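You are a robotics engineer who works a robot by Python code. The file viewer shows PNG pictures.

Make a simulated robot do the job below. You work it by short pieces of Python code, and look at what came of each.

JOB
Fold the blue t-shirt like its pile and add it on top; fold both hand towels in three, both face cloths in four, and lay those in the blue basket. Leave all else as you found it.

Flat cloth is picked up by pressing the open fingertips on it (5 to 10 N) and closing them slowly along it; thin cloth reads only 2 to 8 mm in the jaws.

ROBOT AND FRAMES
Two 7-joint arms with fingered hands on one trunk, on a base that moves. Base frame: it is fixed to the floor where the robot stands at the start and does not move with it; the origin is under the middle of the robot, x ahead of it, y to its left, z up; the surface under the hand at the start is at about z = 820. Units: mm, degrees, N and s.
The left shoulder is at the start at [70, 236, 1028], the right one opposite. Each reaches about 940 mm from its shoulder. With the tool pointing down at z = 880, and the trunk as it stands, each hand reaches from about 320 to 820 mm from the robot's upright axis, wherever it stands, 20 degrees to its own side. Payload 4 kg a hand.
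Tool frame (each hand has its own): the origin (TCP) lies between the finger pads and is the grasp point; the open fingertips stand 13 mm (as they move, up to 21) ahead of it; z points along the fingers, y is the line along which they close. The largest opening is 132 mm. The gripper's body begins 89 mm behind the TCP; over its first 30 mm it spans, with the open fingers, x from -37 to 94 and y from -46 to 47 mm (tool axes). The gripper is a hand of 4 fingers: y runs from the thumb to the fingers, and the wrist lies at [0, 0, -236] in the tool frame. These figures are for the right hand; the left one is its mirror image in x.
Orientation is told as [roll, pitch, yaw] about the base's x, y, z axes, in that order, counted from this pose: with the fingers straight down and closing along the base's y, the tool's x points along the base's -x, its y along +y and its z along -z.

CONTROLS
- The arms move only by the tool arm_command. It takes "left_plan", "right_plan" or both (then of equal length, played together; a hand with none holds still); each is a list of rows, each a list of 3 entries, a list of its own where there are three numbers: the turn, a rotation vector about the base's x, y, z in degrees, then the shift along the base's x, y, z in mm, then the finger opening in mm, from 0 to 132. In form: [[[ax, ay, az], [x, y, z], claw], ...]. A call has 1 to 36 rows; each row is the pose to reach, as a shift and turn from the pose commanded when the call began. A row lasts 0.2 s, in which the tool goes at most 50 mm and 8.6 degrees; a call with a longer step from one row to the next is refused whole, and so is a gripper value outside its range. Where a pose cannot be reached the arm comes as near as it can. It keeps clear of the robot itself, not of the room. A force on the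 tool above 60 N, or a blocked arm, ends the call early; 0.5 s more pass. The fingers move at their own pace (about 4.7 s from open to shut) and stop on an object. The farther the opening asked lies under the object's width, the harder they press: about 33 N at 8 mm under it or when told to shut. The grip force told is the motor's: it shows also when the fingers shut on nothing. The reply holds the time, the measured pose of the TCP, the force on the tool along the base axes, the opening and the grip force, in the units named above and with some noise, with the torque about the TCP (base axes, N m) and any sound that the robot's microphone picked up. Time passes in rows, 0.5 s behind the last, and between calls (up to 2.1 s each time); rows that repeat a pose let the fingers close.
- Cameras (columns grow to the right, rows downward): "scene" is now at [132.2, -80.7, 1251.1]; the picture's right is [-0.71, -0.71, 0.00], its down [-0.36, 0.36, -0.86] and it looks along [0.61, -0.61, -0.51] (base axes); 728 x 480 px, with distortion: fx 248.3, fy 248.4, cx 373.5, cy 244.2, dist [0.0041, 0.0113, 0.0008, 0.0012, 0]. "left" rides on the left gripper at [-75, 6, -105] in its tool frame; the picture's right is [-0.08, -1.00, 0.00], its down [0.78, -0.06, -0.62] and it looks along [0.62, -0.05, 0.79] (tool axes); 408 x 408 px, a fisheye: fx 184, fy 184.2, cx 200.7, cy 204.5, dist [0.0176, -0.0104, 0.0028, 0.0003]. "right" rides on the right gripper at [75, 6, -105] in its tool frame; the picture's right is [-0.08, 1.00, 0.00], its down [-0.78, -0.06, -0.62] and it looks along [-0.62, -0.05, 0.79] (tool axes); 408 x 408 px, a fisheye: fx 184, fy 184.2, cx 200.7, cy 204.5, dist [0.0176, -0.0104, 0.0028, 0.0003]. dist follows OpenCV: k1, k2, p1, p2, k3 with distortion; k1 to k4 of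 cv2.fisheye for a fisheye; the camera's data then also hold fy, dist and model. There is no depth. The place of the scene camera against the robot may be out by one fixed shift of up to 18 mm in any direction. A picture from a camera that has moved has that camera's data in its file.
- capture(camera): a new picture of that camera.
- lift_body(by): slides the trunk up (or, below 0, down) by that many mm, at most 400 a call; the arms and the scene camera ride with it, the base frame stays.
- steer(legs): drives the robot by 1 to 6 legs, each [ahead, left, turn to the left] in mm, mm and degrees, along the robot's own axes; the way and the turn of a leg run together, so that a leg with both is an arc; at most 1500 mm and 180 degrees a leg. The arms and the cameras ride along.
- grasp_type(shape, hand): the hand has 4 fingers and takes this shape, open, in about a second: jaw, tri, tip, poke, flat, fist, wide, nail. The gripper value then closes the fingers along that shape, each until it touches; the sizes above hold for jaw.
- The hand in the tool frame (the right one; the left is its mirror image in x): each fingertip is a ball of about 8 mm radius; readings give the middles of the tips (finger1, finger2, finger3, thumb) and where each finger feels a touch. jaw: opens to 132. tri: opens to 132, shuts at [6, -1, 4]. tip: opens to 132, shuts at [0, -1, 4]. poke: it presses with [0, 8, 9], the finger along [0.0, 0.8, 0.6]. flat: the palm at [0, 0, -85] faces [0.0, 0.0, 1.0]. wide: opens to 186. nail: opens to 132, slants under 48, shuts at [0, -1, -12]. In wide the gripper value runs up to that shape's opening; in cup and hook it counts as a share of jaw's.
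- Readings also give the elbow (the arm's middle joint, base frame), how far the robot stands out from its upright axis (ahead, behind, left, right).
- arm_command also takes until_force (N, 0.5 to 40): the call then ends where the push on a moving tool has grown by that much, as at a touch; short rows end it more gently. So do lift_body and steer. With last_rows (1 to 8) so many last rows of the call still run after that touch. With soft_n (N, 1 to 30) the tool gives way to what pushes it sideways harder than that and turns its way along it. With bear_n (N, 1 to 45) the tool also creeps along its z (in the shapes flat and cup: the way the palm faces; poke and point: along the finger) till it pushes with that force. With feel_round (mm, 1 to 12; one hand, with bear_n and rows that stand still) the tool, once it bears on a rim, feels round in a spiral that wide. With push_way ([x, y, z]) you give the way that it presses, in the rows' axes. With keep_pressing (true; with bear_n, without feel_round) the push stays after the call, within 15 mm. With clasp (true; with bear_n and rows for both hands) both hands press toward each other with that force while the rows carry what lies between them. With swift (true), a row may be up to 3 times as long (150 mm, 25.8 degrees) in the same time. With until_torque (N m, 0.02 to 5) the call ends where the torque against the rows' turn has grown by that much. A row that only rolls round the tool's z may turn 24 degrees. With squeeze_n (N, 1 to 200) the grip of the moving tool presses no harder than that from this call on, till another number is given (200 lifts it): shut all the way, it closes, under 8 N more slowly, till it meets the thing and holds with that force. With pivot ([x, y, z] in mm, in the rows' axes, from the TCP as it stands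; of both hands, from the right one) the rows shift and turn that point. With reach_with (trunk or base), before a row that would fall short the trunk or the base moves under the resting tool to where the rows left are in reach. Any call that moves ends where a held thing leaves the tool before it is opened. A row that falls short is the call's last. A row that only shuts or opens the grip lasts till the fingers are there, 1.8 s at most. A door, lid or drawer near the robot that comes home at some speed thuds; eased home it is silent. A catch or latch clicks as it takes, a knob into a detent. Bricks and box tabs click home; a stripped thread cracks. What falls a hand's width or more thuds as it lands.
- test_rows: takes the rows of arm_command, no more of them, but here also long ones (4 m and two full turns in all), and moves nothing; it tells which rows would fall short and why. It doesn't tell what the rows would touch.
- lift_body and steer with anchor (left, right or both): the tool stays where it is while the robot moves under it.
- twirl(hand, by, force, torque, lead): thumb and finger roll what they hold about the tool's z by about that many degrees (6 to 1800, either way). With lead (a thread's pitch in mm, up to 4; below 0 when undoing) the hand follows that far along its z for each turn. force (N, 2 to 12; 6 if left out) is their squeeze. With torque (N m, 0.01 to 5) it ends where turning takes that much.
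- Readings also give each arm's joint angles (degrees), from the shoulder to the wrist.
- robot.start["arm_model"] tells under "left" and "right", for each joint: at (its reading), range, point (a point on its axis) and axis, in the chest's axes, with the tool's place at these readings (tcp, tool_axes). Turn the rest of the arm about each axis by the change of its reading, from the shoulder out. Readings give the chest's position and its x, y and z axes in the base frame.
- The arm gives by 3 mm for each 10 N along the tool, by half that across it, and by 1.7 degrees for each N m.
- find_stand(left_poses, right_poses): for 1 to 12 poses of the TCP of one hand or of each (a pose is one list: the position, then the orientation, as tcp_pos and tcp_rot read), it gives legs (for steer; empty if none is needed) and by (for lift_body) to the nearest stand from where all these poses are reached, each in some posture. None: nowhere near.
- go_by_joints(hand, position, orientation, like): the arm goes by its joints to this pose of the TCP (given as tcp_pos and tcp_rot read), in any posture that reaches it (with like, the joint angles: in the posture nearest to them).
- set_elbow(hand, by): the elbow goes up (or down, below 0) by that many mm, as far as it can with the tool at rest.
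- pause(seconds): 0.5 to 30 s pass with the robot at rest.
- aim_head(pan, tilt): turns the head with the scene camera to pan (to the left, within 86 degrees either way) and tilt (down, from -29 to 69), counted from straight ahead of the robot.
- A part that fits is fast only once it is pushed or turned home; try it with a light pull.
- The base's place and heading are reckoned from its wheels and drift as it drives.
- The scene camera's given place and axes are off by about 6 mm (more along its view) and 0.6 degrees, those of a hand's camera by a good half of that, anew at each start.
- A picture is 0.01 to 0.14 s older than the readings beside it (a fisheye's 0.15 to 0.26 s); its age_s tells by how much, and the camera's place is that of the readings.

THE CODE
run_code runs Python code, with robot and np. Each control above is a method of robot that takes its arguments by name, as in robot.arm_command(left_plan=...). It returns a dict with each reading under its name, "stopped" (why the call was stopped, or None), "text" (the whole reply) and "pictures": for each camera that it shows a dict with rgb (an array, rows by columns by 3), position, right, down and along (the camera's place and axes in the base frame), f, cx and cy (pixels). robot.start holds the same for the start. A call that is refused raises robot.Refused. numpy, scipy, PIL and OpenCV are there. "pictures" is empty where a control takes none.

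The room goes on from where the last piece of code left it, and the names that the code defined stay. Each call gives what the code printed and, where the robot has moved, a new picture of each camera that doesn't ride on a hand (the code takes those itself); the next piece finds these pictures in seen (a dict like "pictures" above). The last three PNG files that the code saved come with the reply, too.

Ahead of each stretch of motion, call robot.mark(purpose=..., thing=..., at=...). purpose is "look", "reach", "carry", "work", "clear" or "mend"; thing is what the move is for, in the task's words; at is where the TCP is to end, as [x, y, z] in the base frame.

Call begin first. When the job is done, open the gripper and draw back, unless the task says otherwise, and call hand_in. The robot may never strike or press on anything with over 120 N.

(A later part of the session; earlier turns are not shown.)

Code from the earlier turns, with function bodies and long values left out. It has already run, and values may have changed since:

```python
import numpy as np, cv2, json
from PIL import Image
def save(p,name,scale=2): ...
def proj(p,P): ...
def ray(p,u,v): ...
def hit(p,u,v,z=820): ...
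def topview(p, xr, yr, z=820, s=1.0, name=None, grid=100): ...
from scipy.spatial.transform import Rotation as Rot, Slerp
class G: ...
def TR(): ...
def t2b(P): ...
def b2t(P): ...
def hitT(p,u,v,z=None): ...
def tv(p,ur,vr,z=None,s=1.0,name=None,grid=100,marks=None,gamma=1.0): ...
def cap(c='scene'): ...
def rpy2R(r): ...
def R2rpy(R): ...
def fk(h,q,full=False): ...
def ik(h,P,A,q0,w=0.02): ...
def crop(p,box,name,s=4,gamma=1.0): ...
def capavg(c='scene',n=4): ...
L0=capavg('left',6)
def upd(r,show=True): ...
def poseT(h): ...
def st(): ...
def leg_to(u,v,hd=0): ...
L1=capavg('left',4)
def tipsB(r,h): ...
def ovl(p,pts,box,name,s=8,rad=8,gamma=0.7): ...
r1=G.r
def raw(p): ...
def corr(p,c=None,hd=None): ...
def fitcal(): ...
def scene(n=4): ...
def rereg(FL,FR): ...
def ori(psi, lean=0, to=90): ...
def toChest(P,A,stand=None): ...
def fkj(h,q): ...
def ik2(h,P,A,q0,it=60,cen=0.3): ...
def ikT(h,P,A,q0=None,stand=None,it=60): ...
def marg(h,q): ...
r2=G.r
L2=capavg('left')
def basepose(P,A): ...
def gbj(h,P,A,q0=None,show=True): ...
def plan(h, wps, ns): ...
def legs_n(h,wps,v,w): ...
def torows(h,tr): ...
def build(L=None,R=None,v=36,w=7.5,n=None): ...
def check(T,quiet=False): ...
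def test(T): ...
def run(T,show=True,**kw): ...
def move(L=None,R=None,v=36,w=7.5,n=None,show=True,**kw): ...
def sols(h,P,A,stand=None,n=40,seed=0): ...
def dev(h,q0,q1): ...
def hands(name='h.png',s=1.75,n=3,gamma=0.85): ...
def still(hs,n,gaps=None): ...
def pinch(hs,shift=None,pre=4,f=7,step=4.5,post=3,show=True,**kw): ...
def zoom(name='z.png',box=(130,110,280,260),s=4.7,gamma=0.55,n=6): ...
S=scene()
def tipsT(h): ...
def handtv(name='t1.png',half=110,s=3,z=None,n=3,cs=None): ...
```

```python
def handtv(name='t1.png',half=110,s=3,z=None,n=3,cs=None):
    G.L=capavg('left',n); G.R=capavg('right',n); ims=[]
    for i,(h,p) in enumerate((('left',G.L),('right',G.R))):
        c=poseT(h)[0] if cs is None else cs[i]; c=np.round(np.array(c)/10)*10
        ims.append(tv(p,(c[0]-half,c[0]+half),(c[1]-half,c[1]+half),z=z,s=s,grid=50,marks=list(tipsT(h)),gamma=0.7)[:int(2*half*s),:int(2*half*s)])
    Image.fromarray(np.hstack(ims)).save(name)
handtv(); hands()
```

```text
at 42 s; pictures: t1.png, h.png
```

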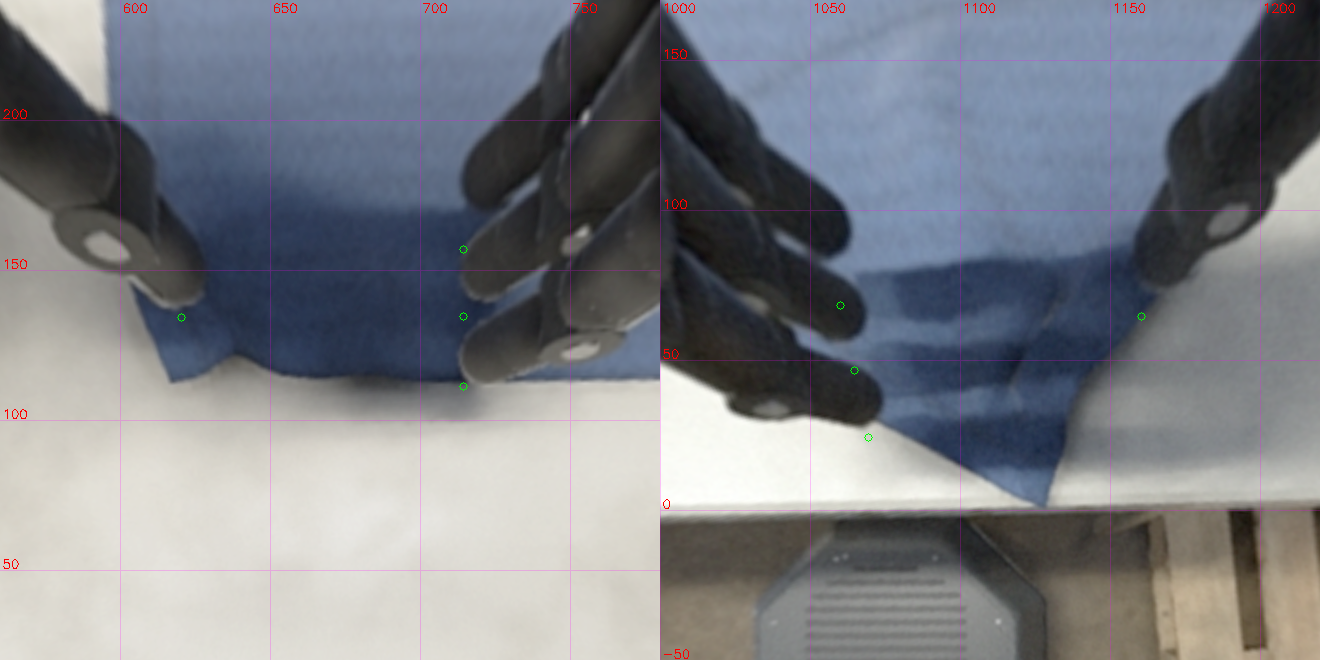

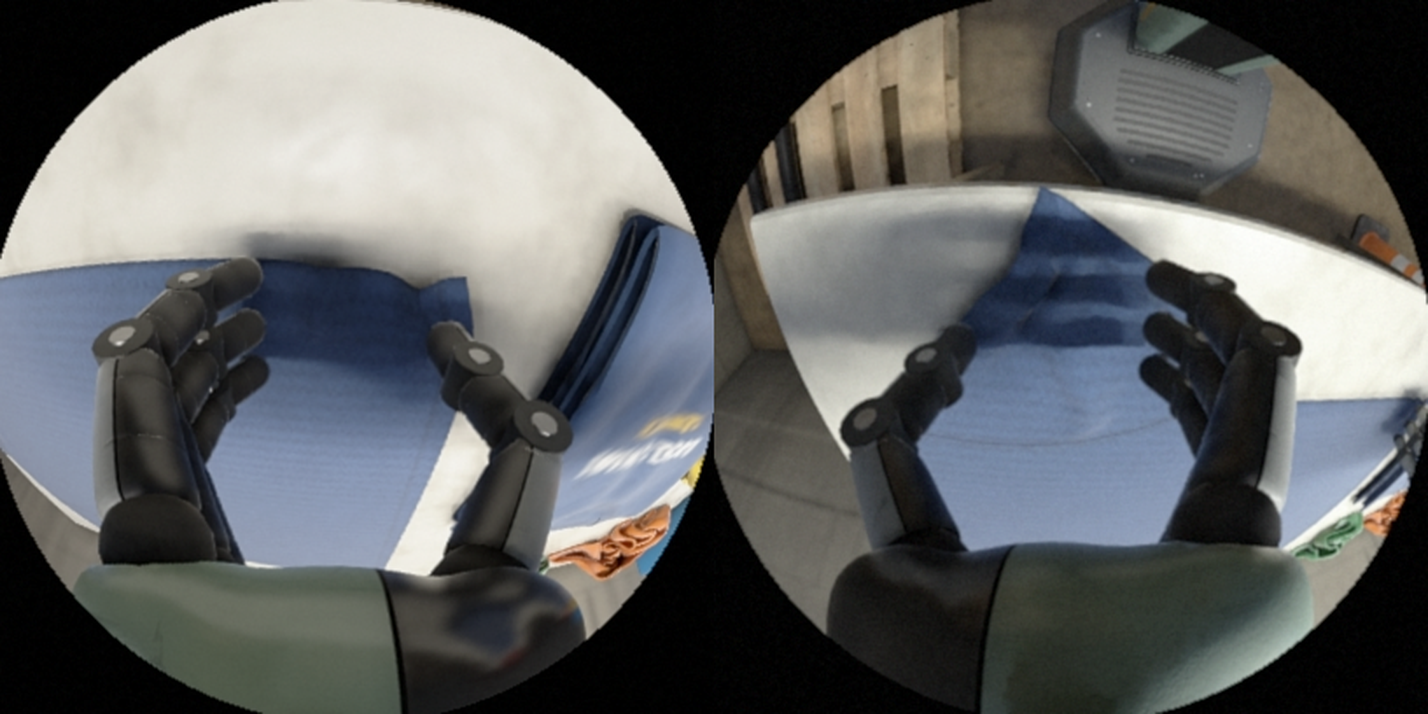

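```python
def pinch(hs,shift=None,pre=4,f=7,step=5,post=2,end=0,show=True,**kw):
    n=int(np.ceil(max(G.gap[h]-end for h in hs)/step)); T={}
    for h in hs:
        P,A=poseT(h); s=np.array((shift or {}).get(h,(0,0,0)),float); g=G.gap[h]
        T[h]=[(P,A,g)]*pre+[(P+s*(i+1)/n,A,g+(end-g)*(i+1)/n) for i in range(n)]+[(P+s,A,end)]*post
    return run(T,show,bear_n=f,**kw)
def tips(): 
    for h in ('left','right'): print(h,G.r[h+'_fingertips'],'Tq',(TR().T@np.array(G.r[h+'_wrist_torque'])).round(2),[ (k,v) for k,v in G.r.items() if h in k and 'touch' in k])
move(L=[((668,134,836),None,84)],R=[((1101,57,842),None,84)],n=[3],show=False)
r=pinch(['left','right'],{'left':(16,0,0),'right':(-8,-1.5,0)},pre=6,end=12)
tips(); zoom(box=(110,100,300,290),s=3.7)
```

```text
t 47.9 base uv [ 873. -195.] hd -0.3 chest z 1413.1
  left [684.8 134.1 831.8] y [1.   0.   0.03] z [ 0.03 -0.   -1.  ] gap 10.1 gf 4.1 F [0.5 0.5 9.7] q [65, 43, -115, 113, -54, -32, 63]
  right [1092.3   55.9  837.2] y [-0.98 -0.19  0.03] z [-0.03 -0.01 -1.  ] gap 11.2 gf 6.6 F [-0.3  0.7  8.2] q [56, 52, -113, 123, -52, -42, 48]
left [[-23.1, 8.0, 2.6], [-0.2, 14.4, 3.6], [23.6, 8.8, 2.3], [0.5, -6.7, -0.6]] Tq [ 0.09 -0.06  0.  ] []
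right [[23.3, 8.9, 3.5], [-0.2, 13.7, 4.1], [-22.5, 11.2, 3.9], [-0.1, -7.6, 0.0]] Tq [0.05 0.13 0.  ] []
at 48 s; pictures: scene, z.png
```

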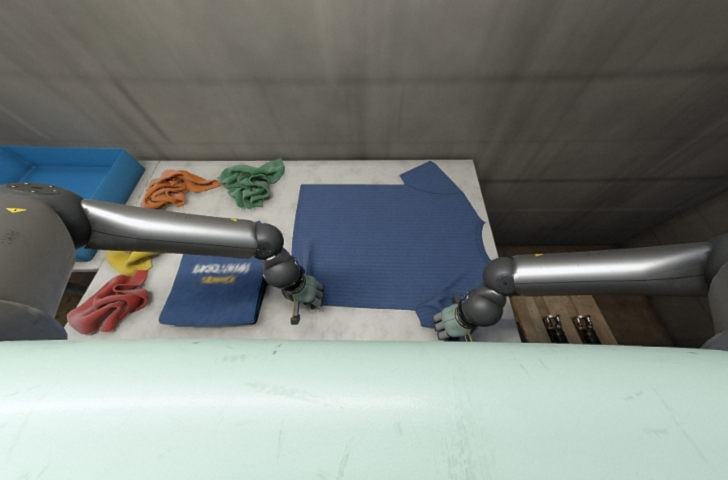

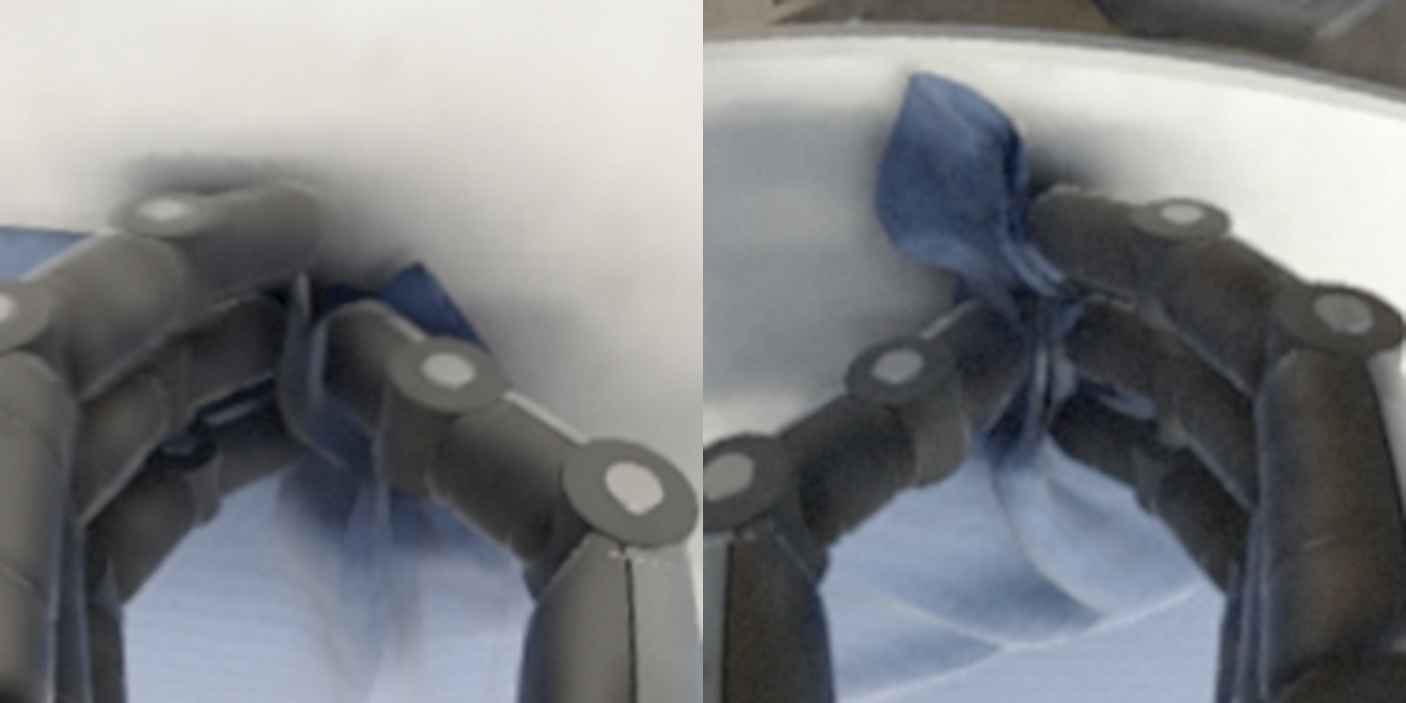

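```python
robot.mark(purpose='work',thing='blue t-shirt, fold the near side in',at=t2b([684,145,870]).tolist())
G.gap={'left':0,'right':0}
move(L=[(None,None,0),((684,143,866),None,0)],R=[(None,None,0),((1094,66,890),None,0)],n=[2,6],squeeze_n=10)
tips(); hands()
S=scene(); tv(S,(500,1350),(0,800),s=1.2,name='t0.png',gamma=0.7)
```

```text
t 50.7 base uv [ 873. -195.] hd -0.3 chest z 1413.1
  left [683.6 142.8 863.5] y [1.   0.   0.03] z [ 0.03 -0.01 -1.  ] gap 4.2 gf 10.3 F [ 1.2 -0.3 -0.1] q [68, 44, -113, 117, -59, -30, 67]
  right [1094.5   65.5  887.2] y [-0.98 -0.19  0.03] z [-0.03 -0.01 -1.  ] gap 7.7 gf 9.5 F [-1.   0.3 -0.5] q [62, 54, -110, 130, -63, -39, 58]
left [[-23.0, 5.5, 2.9], [0.1, 14.5, 5.2], [23.3, 7.2, 3.6], [-0.2, -7.0, 2.2]] Tq [ 0.03  0.   -0.02] []
right [[23.3, 9.8, 3.5], [-0.1, 13.8, 5.7], [-22.5, 11.2, 3.9], [0.1, -7.7, 1.2]] Tq [0.01 0.01 0.02] []
at 51 s; pictures: scene, h.png, t0.png
```

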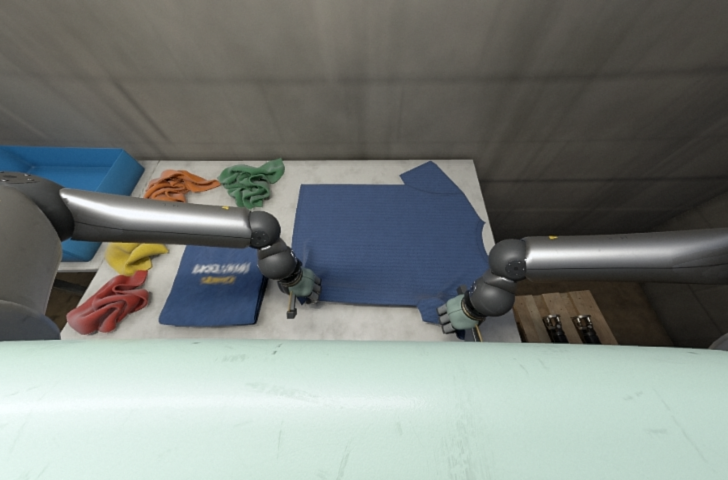

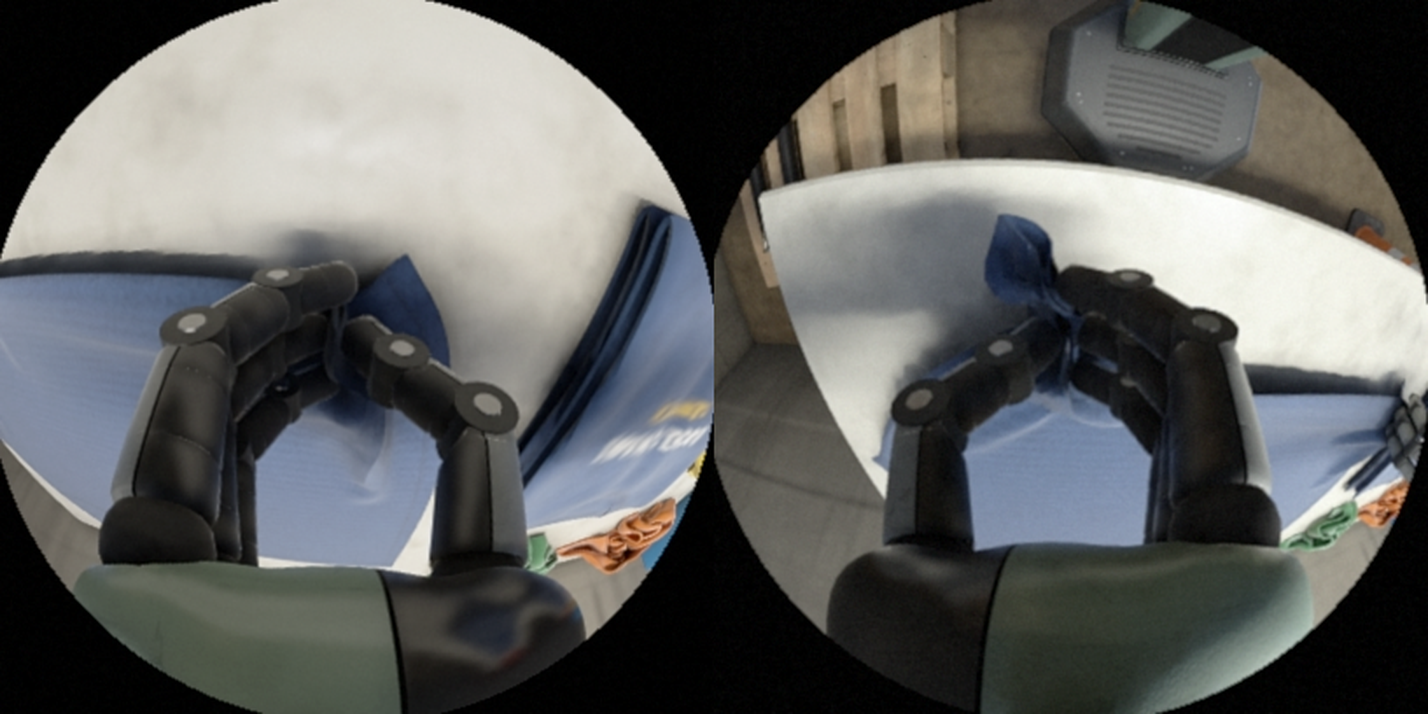

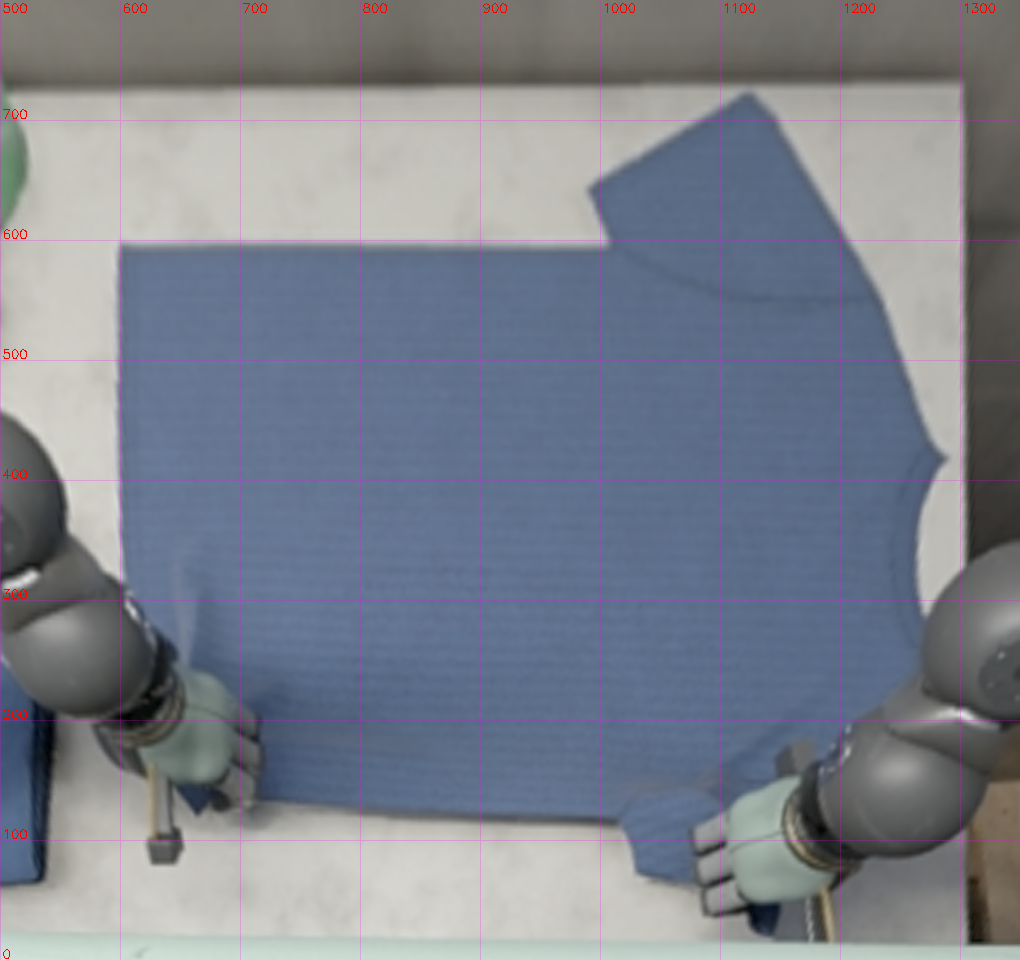

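```python
robot.mark(purpose='work',thing='blue t-shirt, fold the near side in',at=t2b([684,290,862]).tolist())
T=build(L=[((684,170,893),ori(0,5,270)),((684,213,905),ori(0,14,270)),((684,258,890),ori(0,23,270)),((684,290,862),ori(0,28,270))],
        R=[((1094,130,960),ori(188,5,270)),((1094,206,988),ori(183,14,270)),((1094,305,948),ori(178,22,270)),((1094,372,872),ori(175,26,270))],v=28)
check(T); test(T)
```

```text
check left rows 15 worst (np.float64(0.0), np.float64(0.0), 14) margin 15 end q [77, 9, -132, 50, -68, 36, 42]
check right rows 15 worst (np.float64(16.3), np.float64(2.7), 14) margin 1 end q [77, 2, -146, 33, -62, 53, 44]
test: right hand would fall short: row 15 (row 15: joint 3 at its end (1 is at the shoulder); short by 28.0 mm and 1.0 degrees; another posture of the arm reaches the last pose; with reach_with the robot looks for a place from which the rows are in reach)
left fingertips at the last pose, as now bent (base frame): [[555.0, -848.0, 869.0], [570.0, -863.0, 857.0], [592.0, -864.0, 847.0], [579.0, -844.0, 859.0]]
right fingertips at the last pose, as now bent (base frame): [[489.0, -1245.0, 878.0], [509.0, -1250.0, 867.0], [527.0, -1262.0, 858.0], [501.0, -1270.0, 871.0]]
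at 51 s; pictures: scene
```

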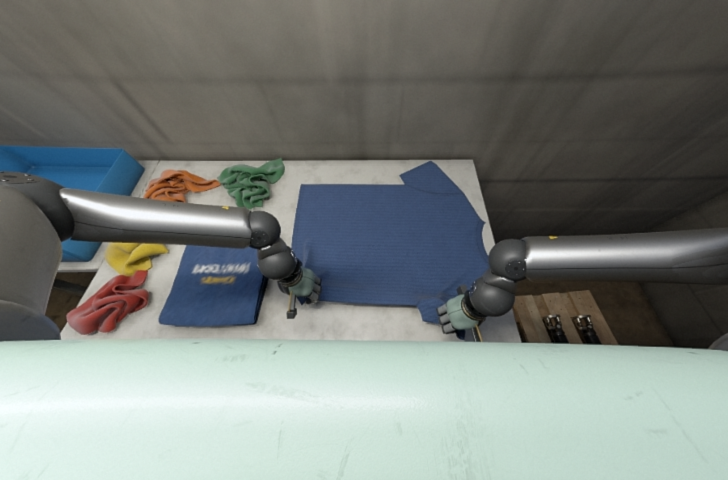

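```python
T=build(L=[((684,170,893),ori(0,5,270)),((684,213,905),ori(0,14,270)),((684,258,890),ori(0,23,270)),((684,290,862),ori(0,28,270))],
        R=[((1094,130,960),ori(188,5,270)),((1094,206,988),ori(185,11,270)),((1094,305,948),ori(181,14,270)),((1094,372,872),ori(178,14,270))],v=28)
r=test(T)
if 'short' not in r['text']:
    run(T); tips(); hands()
    S=scene(); tv(S,(500,1350),(0,800),s=1.2,name='t0.png',gamma=0.7)
```

```text
test: every row is in reach
left fingertips at the last pose, as now bent (base frame): [[555.0, -848.0, 869.0], [570.0, -863.0, 857.0], [592.0, -864.0, 847.0], [579.0, -844.0, 859.0]]
right fingertips at the last pose, as now bent (base frame): [[487.0, -1246.0, 874.0], [510.0, -1250.0, 867.0], [529.0, -1262.0, 862.0], [502.0, -1270.0, 870.0]]
t 55.0 base uv [ 873. -195.] hd -0.3 chest z 1413.0
  left [684.6 289.7 860.7] y [ 1. -0. -0.] z [-0.01 -0.46 -0.89] gap 3.5 gf 10.1 F [0.7 0.1 0.2] q [75, 11, -124, 50, -73, 30, 39]
  right [1093.3  372.7  871.8] y [-1.    0.03 -0.01] z [ 0.   -0.24 -0.97] gap 5.1 gf 10.3 F [-0.9 -0.   0.1] q [78, 14, -123, 49, -66, 22, 40]
left [[-23.0, 5.5, 2.9], [-0.2, 14.3, 6.7], [23.2, 5.5, 3.9], [-0.2, -7.0, 2.2]] Tq [ 0.03 -0.04  0.02] []
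right [[22.1, 6.9, 3.9], [0.1, 14.3, 5.5], [-23.0, 6.5, 3.7], [0.5, -6.6, 1.1]] Tq [-0.04 -0.01  0.02] []
at 55 s; pictures: scene, h.png, t0.png
```

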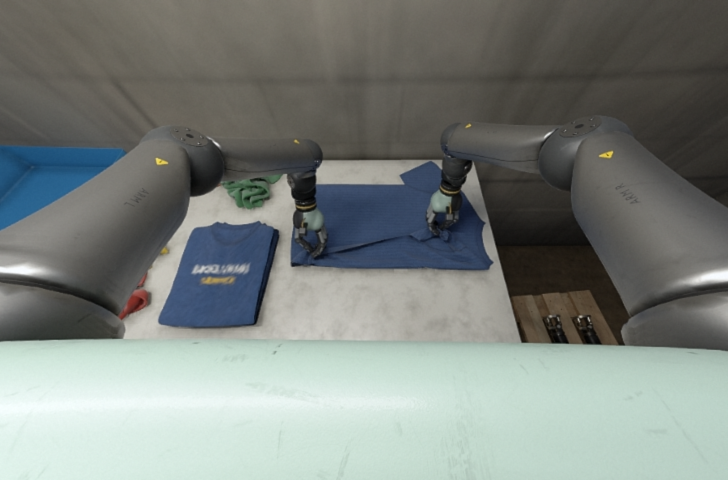

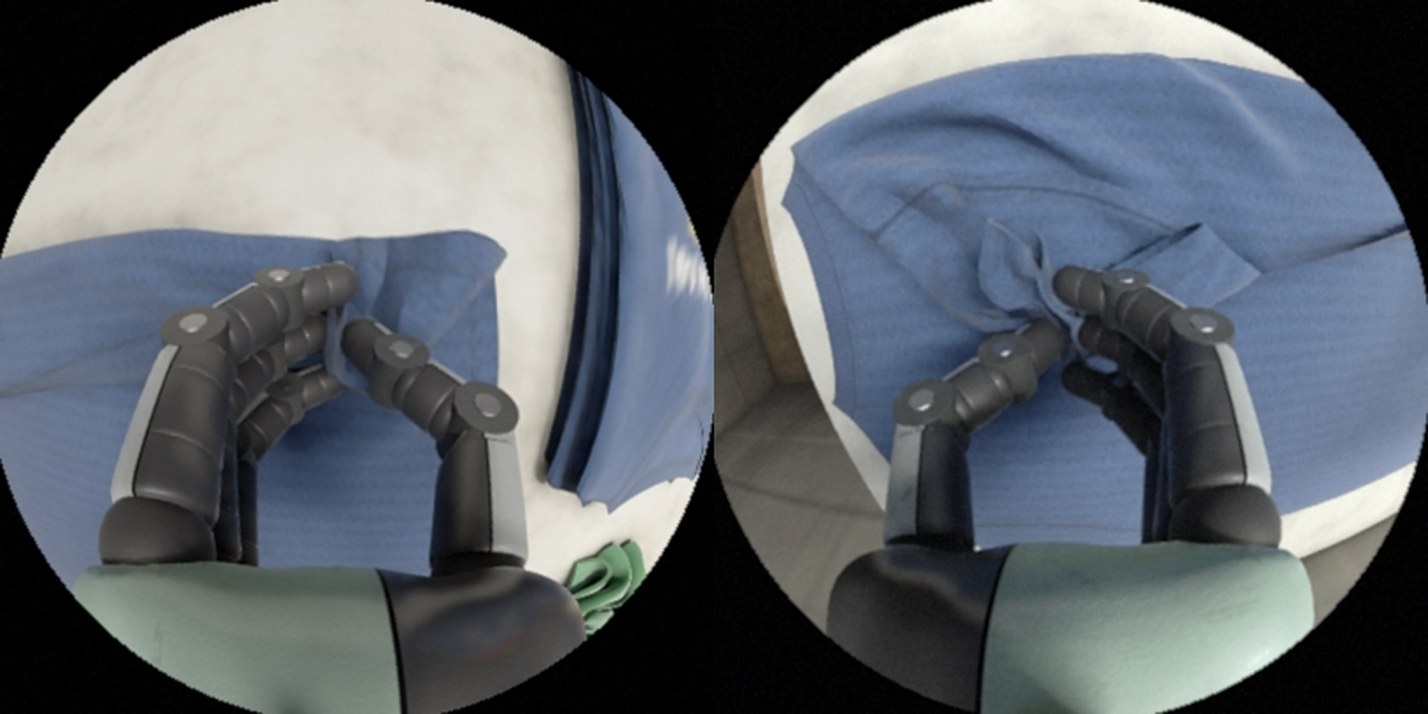

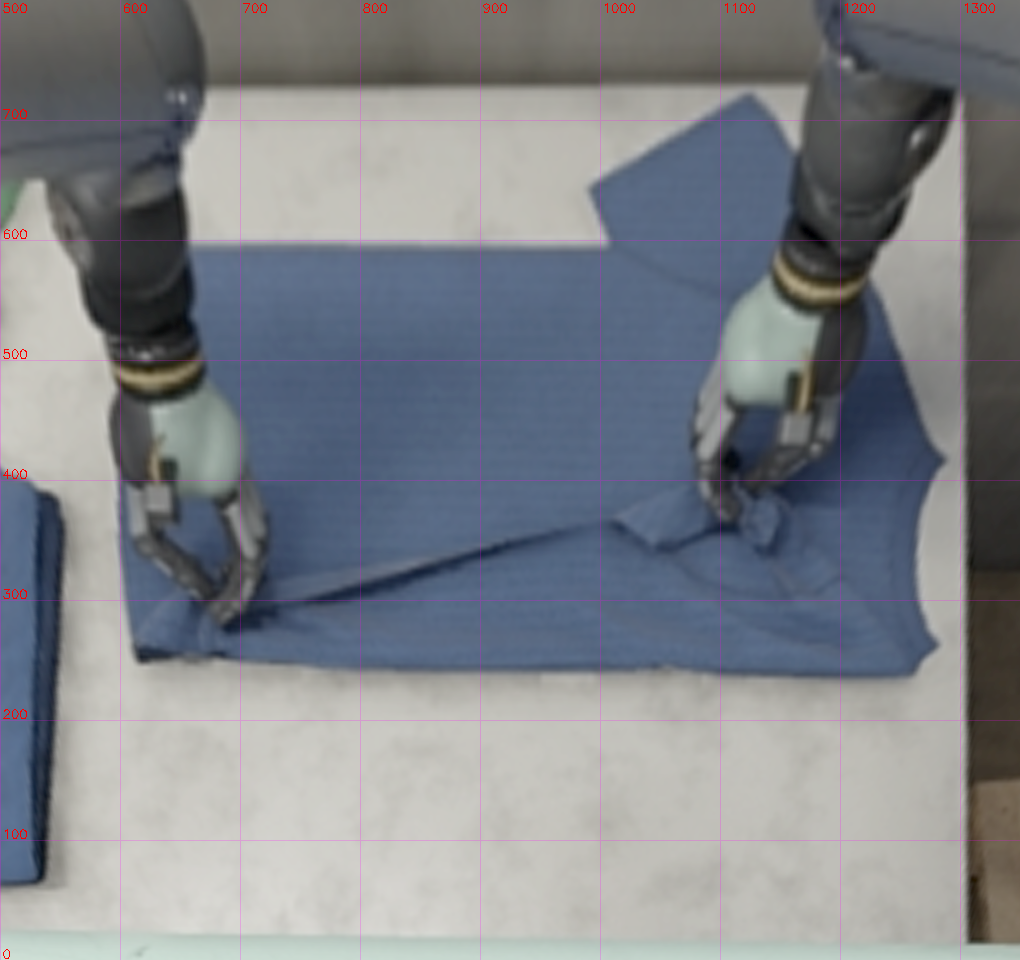

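```python
for sv in (-195,-100,-40):
  for h,P,psi in (('left',(684,265,860),0),('right',(1094,340,865),180)):
    q=np.array(G.r[h+'_joint angles']); row=[]
    for lean in (10,20,30,40,50,60,70):
        q,e,ea,ps=ikT(h,P,ori(psi,lean,270),q,(873,sv,0,1413)); row.append((lean,int(marg(h,q)) if e<2 and ea<1 else 'x'))
    print(sv,h,row,q.round())
crop(L2,(140,150,240,280),'c0.png',7,0.7); crop(L1,(140,150,240,280),'c1.png',7,0.7)
print(b2t(L1['position']),b2t(L2['position']))
```

```text
-195 left [(10, 23), (20, 19), (30, 15), (40, 'x'), (50, 'x'), (60, 'x'), (70, 'x')] [  71.   -1. -146.   38.  -83.   71.   25.]
-195 right [(10, 22), (20, 16), (30, 'x'), (40, 'x'), (50, 'x'), (60, 'x'), (70, 'x')] [  77.    4. -146.   43.  -72.   69.   34.]
-100 left [(10, 23), (20, 21), (30, 19), (40, 15), (50, 1), (60, 'x'), (70, 'x')] [  66.   -1. -146.   38.  -83.   66.   18.]
-100 right [(10, 23), (20, 19), (30, 16), (40, 1), (50, 'x'), (60, 'x'), (70, 'x')] [  74.    5. -146.   47.  -75.   65.   29.]
-40 left [(10, 22), (20, 21), (30, 20), (40, 18), (50, 13), (60, 'x'), (70, 'x')] [  66.    1. -146.   48.  -83.   64.   27.]
-40 right [(10, 23), (20, 20), (30, 18), (40, 14), (50, 'x'), (60, 'x'), (70, 'x')] [  71.    4. -146.   47.  -83.   62.   24.]
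[ 893.15119739  219.92150098 1430.7       ] [ 894.6250635   365.94488171 1545.9       ]
at 55 s; pictures: c0.png, c1.png
```

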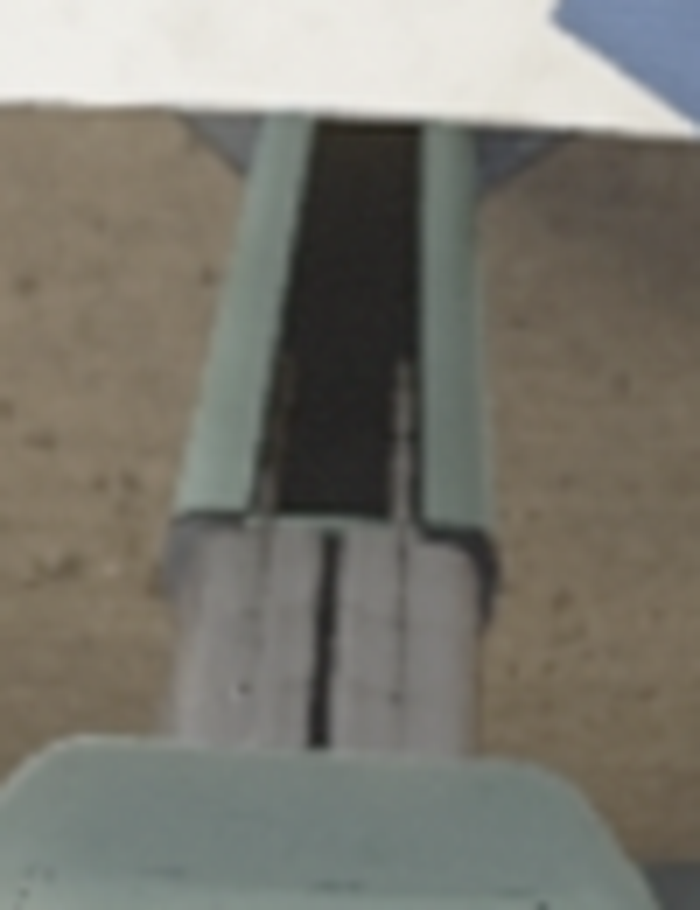

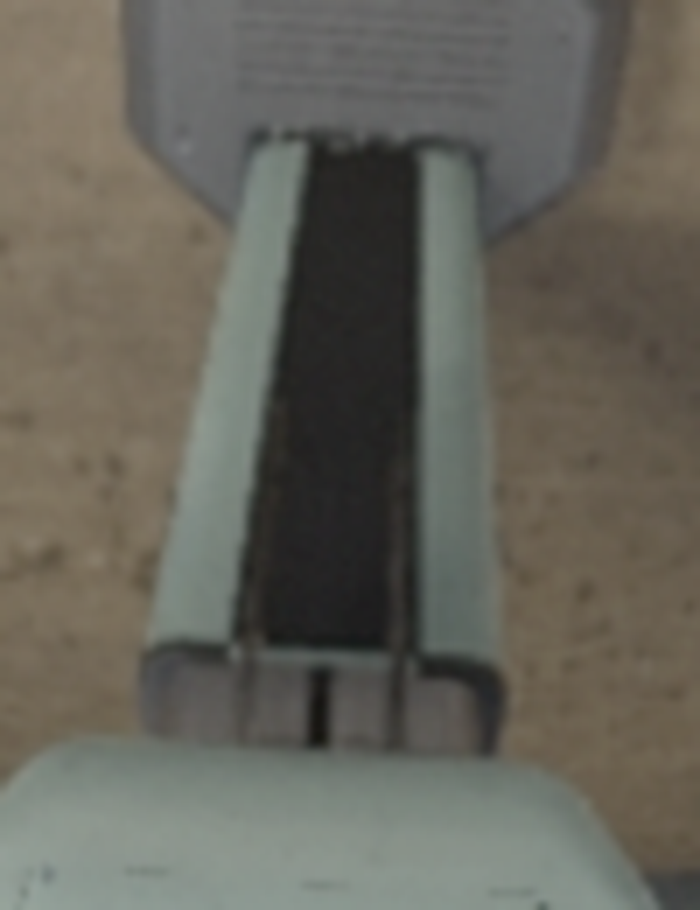

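```python
def tri(rays):
    A=np.zeros((3,3)); b=np.zeros(3)
    for o,d in rays:
        M=np.eye(3)-np.outer(d,d); A+=M; b+=M@o
    P=np.linalg.solve(A,b); return P,[round(float(np.linalg.norm((np.eye(3)-np.outer(d,d))@(P-o))),1) for o,d in rays]
def relray(p,r,u,v):
    x,y,h=r['robot x, y, heading']; Rz=Rot.from_euler('z',-h,degrees=True).as_matrix()
    return Rz@(p['position']-[x,y,0]),Rz@ray(p,u,v)
print(tri([relray(L2,r2,140+330/7-.5,150+518/7-.5),relray(L1,r1,140+325/7-.5,150+648/7-.5)]))
print(tri([relray(L0,robot.start,190,190.5),relray(L1,r1,140+365/7-.5,150+145/7-.5)]))
```

```text
(array([-51.29407352,  -3.15059203, 922.11974589]), [0.2, 0.2])
(array([-79.41319812,  -2.26790461, 220.57108946]), [1.3, 1.3])
at 55 s; pictures: none, as the robot has not moved
```

```python
upd(robot.steer(legs=[leg_to(873,-60)],anchor='both'))
T=build(L=[((684,235,885),ori(0,38,270)),((684,205,880),ori(0,48,270))],
        R=[((1094,300,925),ori(178,25,270)),((1094,250,945),ori(178,36,270))],v=22,w=5)
r=test(T)
if 'short' not in r['text']:
    run(T); tips(); hands()
    S=scene(); tv(S,(500,1350),(0,800),s=1.2,name='t0.png',gamma=0.7)
```

```text
t 58.4 base uv [876. -63.] hd 0.1 chest z 1412.9
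  left [683.5 282.8 861.6] y [1. 0. 0.] z [ 0.   -0.46 -0.89] gap 3.5 gf 10.0 F [0.7 0.2 0. ] q [74, 30, -117, 90, -69, 10, 60]
  right [1093.5  367.   872. ] y [-1.    0.03 -0.01] z [ 0.   -0.24 -0.97] gap 5.1 gf 10.0 F [-0.7 -0.1  0. ] q [78, 34, -116, 90, -65, 1, 58]
test: every row is in reach
left fingertips at the last pose, as now bent (base frame): [[480.0, -820.0, 895.0], [489.0, -833.0, 876.0], [508.0, -831.0, 860.0], [500.0, -814.0, 879.0]]
right fingertips at the last pose, as now bent (base frame): [[375.0, -1204.0, 955.0], [394.0, -1205.0, 940.0], [409.0, -1220.0, 928.0], [388.0, -1225.0, 944.0]]
t 60.4 base uv [876. -63.] hd 0.1 chest z 1412.1
  left [683.8 205.4 879.9] y [1. 0. 0.] z [ 0.01 -0.74 -0.67] gap 3.5 gf 9.1 F [0.6 0.  0.4] q [72, 25, -122, 85, -74, 28, 56]
  right [1094.7  250.1  945.6] y [-1.    0.03 -0.02] z [ 0.   -0.59 -0.81] gap 5.3 gf 10.2 F [-0.5 -0.1 -0.1] q [85, 36, -122, 102, -72, 21, 65]
left [[-23.0, 5.5, 2.9], [-0.2, 14.3, 6.7], [23.2, 5.5, 3.9], [-0.2, -7.0, 2.2]] Tq [ 0.04  0.01 -0.01] []
right [[22.1, 6.9, 3.9], [0.1, 14.3, 5.5], [-23.6, 5.6, 4.7], [-0.3, -7.5, 1.1]] Tq [0.   0.   0.01] []
at 61 s; pictures: scene, h.png, t0.png
```

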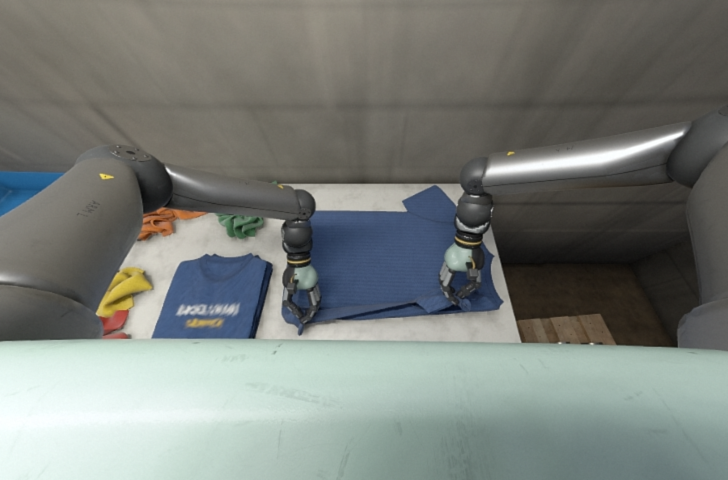

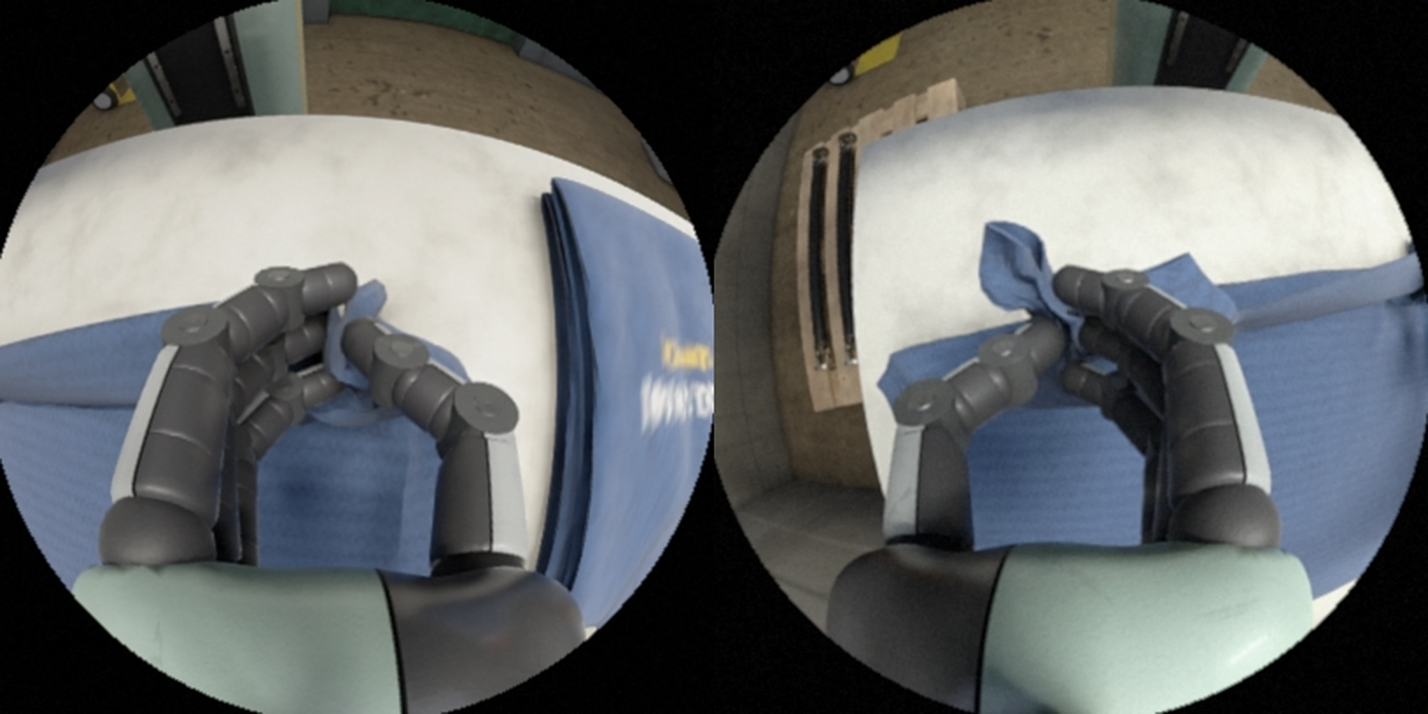

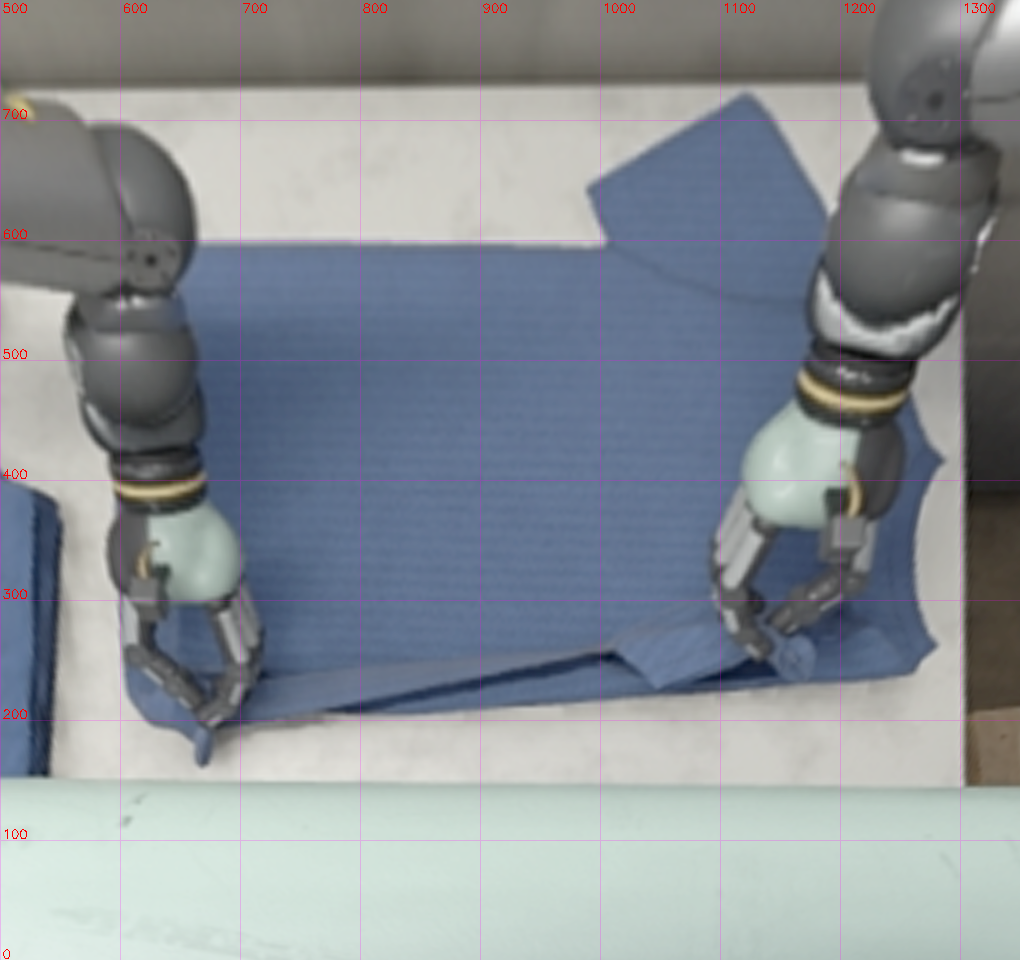

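```python
robot.mark(purpose='mend',thing='blue t-shirt, set the near crease',at=t2b([1112,330,862]).tolist())
T=build(L=[((690,185,872),ori(0,45,270)),((692,170,862),ori(0,42,270))],
        R=[((1102,180,930),ori(178,34,270)),((1108,115,890),ori(178,30,270))],v=22,w=5)
r=test(T)
if 'short' not in r['text']:
    run(T); hands()
    S=scene(); tv(S,(500,1350),(0,800),s=1.2,name='t0.png',gamma=0.7)
```

```text
test: every row is in reach
left fingertips at the last pose, as now bent (base frame): [[443.0, -814.0, 875.0], [454.0, -828.0, 858.0], [474.0, -827.0, 844.0], [464.0, -809.0, 861.0]]
right fingertips at the last pose, as now bent (base frame): [[243.0, -1167.0, 898.0], [263.0, -1169.0, 884.0], [279.0, -1184.0, 875.0], [257.0, -1189.0, 889.0]]
t 62.8 base uv [876. -63.] hd 0.1 chest z 1412.9
  left [692.7 169.8 862.6] y [ 1.   -0.01 -0.  ] z [-0.01 -0.67 -0.74] gap 3.3 gf 10.3 F [ 0.3 -0.4  0.1] q [69, 29, -120, 95, -69, 17, 64]
  right [1107.8  114.5  889.9] y [-1.    0.03 -0.01] z [-0.   -0.5  -0.87] gap 5.3 gf 9.8 F [-0.7  0.2  0. ] q [72, 47, -123, 121, -64, -5, 73]
at 63 s; pictures: scene, h.png, t0.png
```

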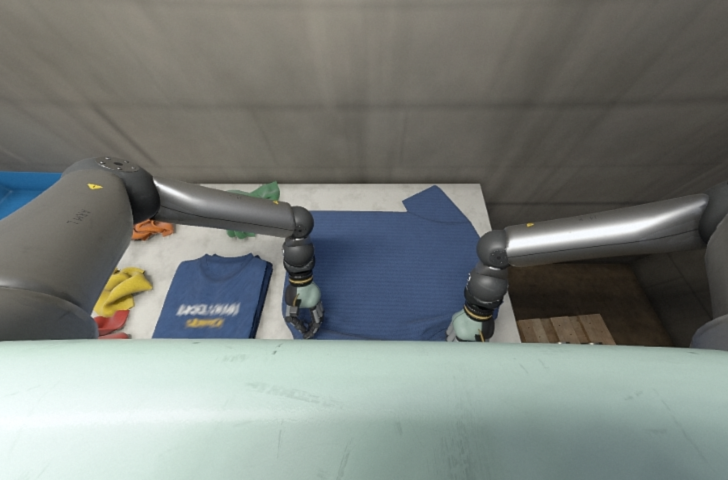

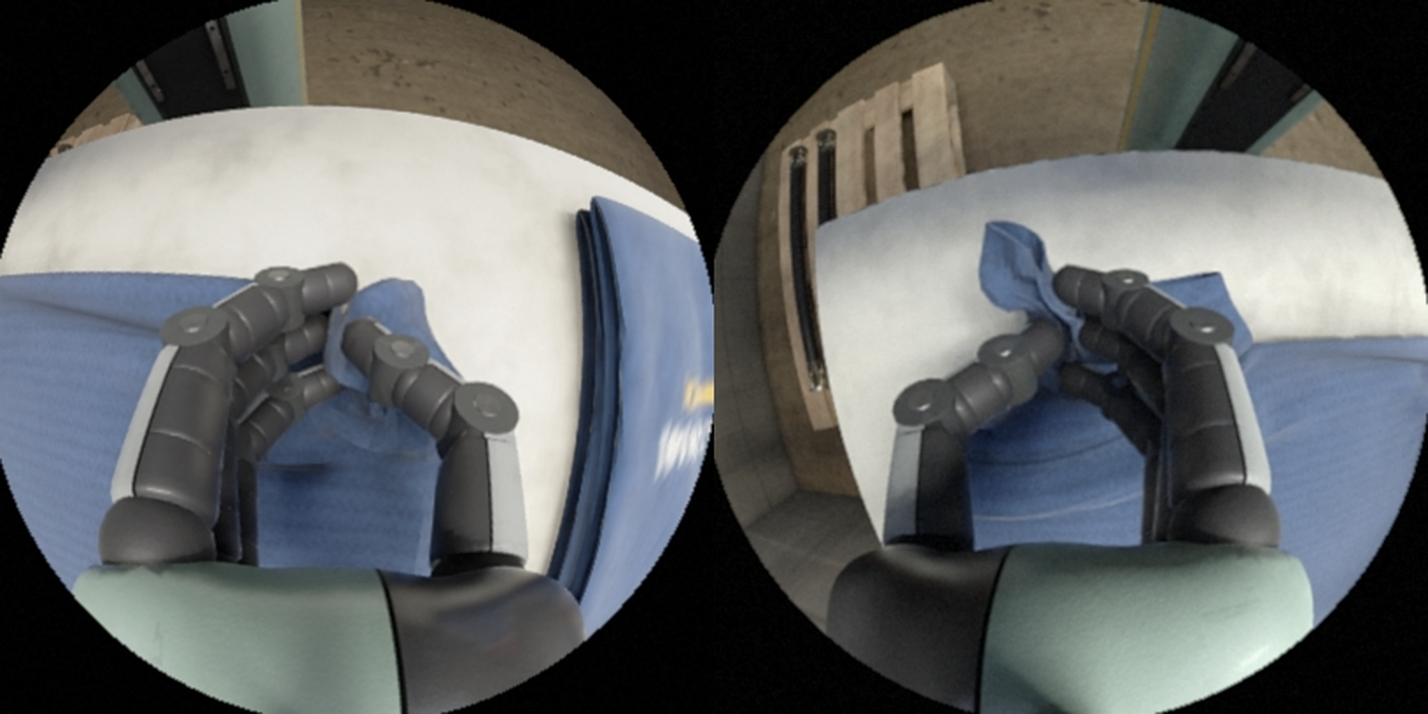

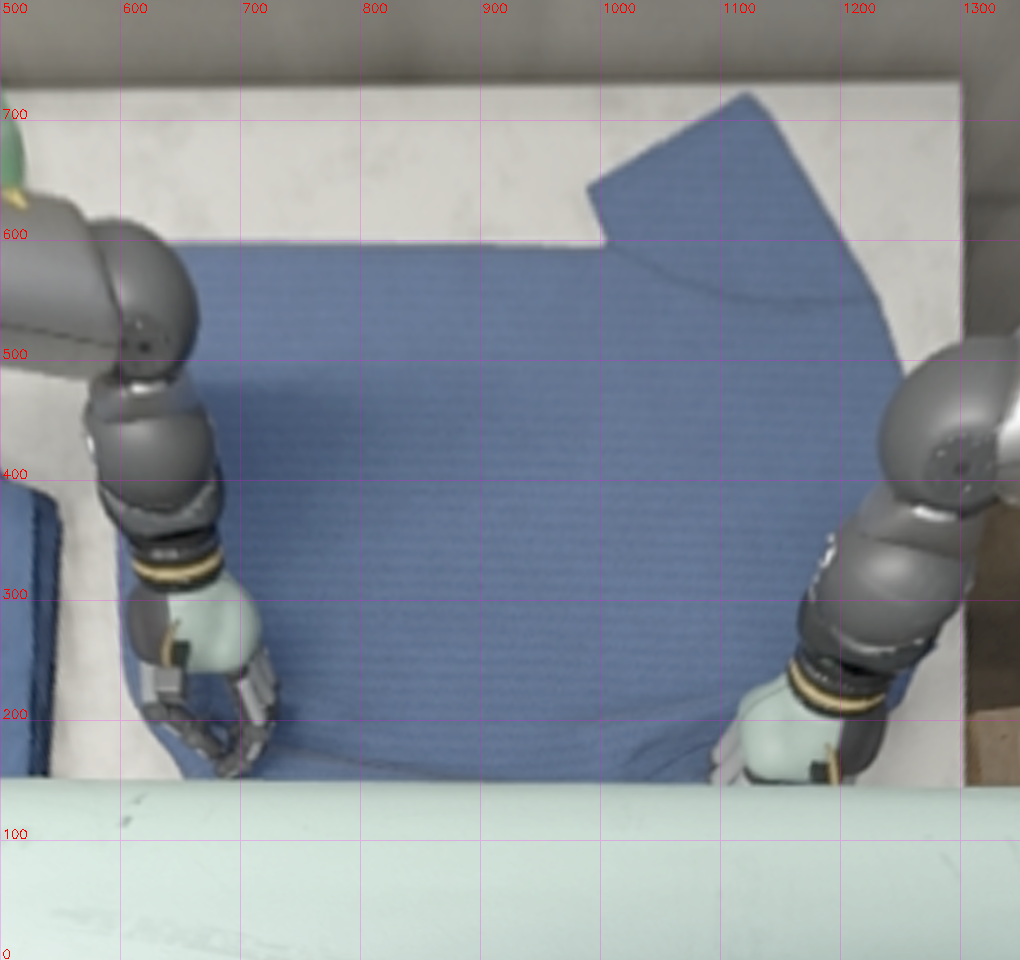

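```python
robot.mark(purpose='work',thing='blue t-shirt, fold the near side in',at=t2b([1108,315,862]).tolist())
T=build(L=[((692,200,874),ori(0,47,270)),((691,222,870),ori(0,50,270)),((690,240,858),ori(0,50,270))],
        R=[((1110,195,928),ori(178,35,270)),((1110,262,912),ori(178,38,270)),((1108,312,862),ori(178,38,270))],v=22,w=5)
r=test(T)
if 'short' not in r['text']:
    run(T); upd(robot.aim_head(pan=0,tilt=51),False); hands()
    S=scene(); tv(S,(500,1350),(0,800),s=1.2,name='t0.png',gamma=0.7)
```

```text
test: every row is in reach
left fingertips at the last pose, as now bent (base frame): [[511.0, -838.0, 873.0], [520.0, -851.0, 854.0], [538.0, -849.0, 837.0], [530.0, -832.0, 856.0]]
right fingertips at the last pose, as now bent (base frame): [[429.0, -1239.0, 873.0], [447.0, -1240.0, 857.0], [461.0, -1255.0, 844.0], [441.0, -1260.0, 861.0]]
t 66.0 base uv [876. -63.] hd 0.1 chest z 1413.3
  left [690.2 239.9 857.6] y [1. 0. 0.] z [ 0.   -0.76 -0.65] gap 3.3 gf 9.9 F [ 0.9 -0.1  0.3] q [72, 15, -130, 69, -73, 39, 49]
  right [1107.5  312.   862. ] y [-1.    0.03 -0.02] z [ 0.   -0.61 -0.79] gap 5.3 gf 9.7 F [-1.1  0.   0. ] q [75, 23, -124, 69, -74, 28, 46]
at 67 s; pictures: scene, h.png, t0.png
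```

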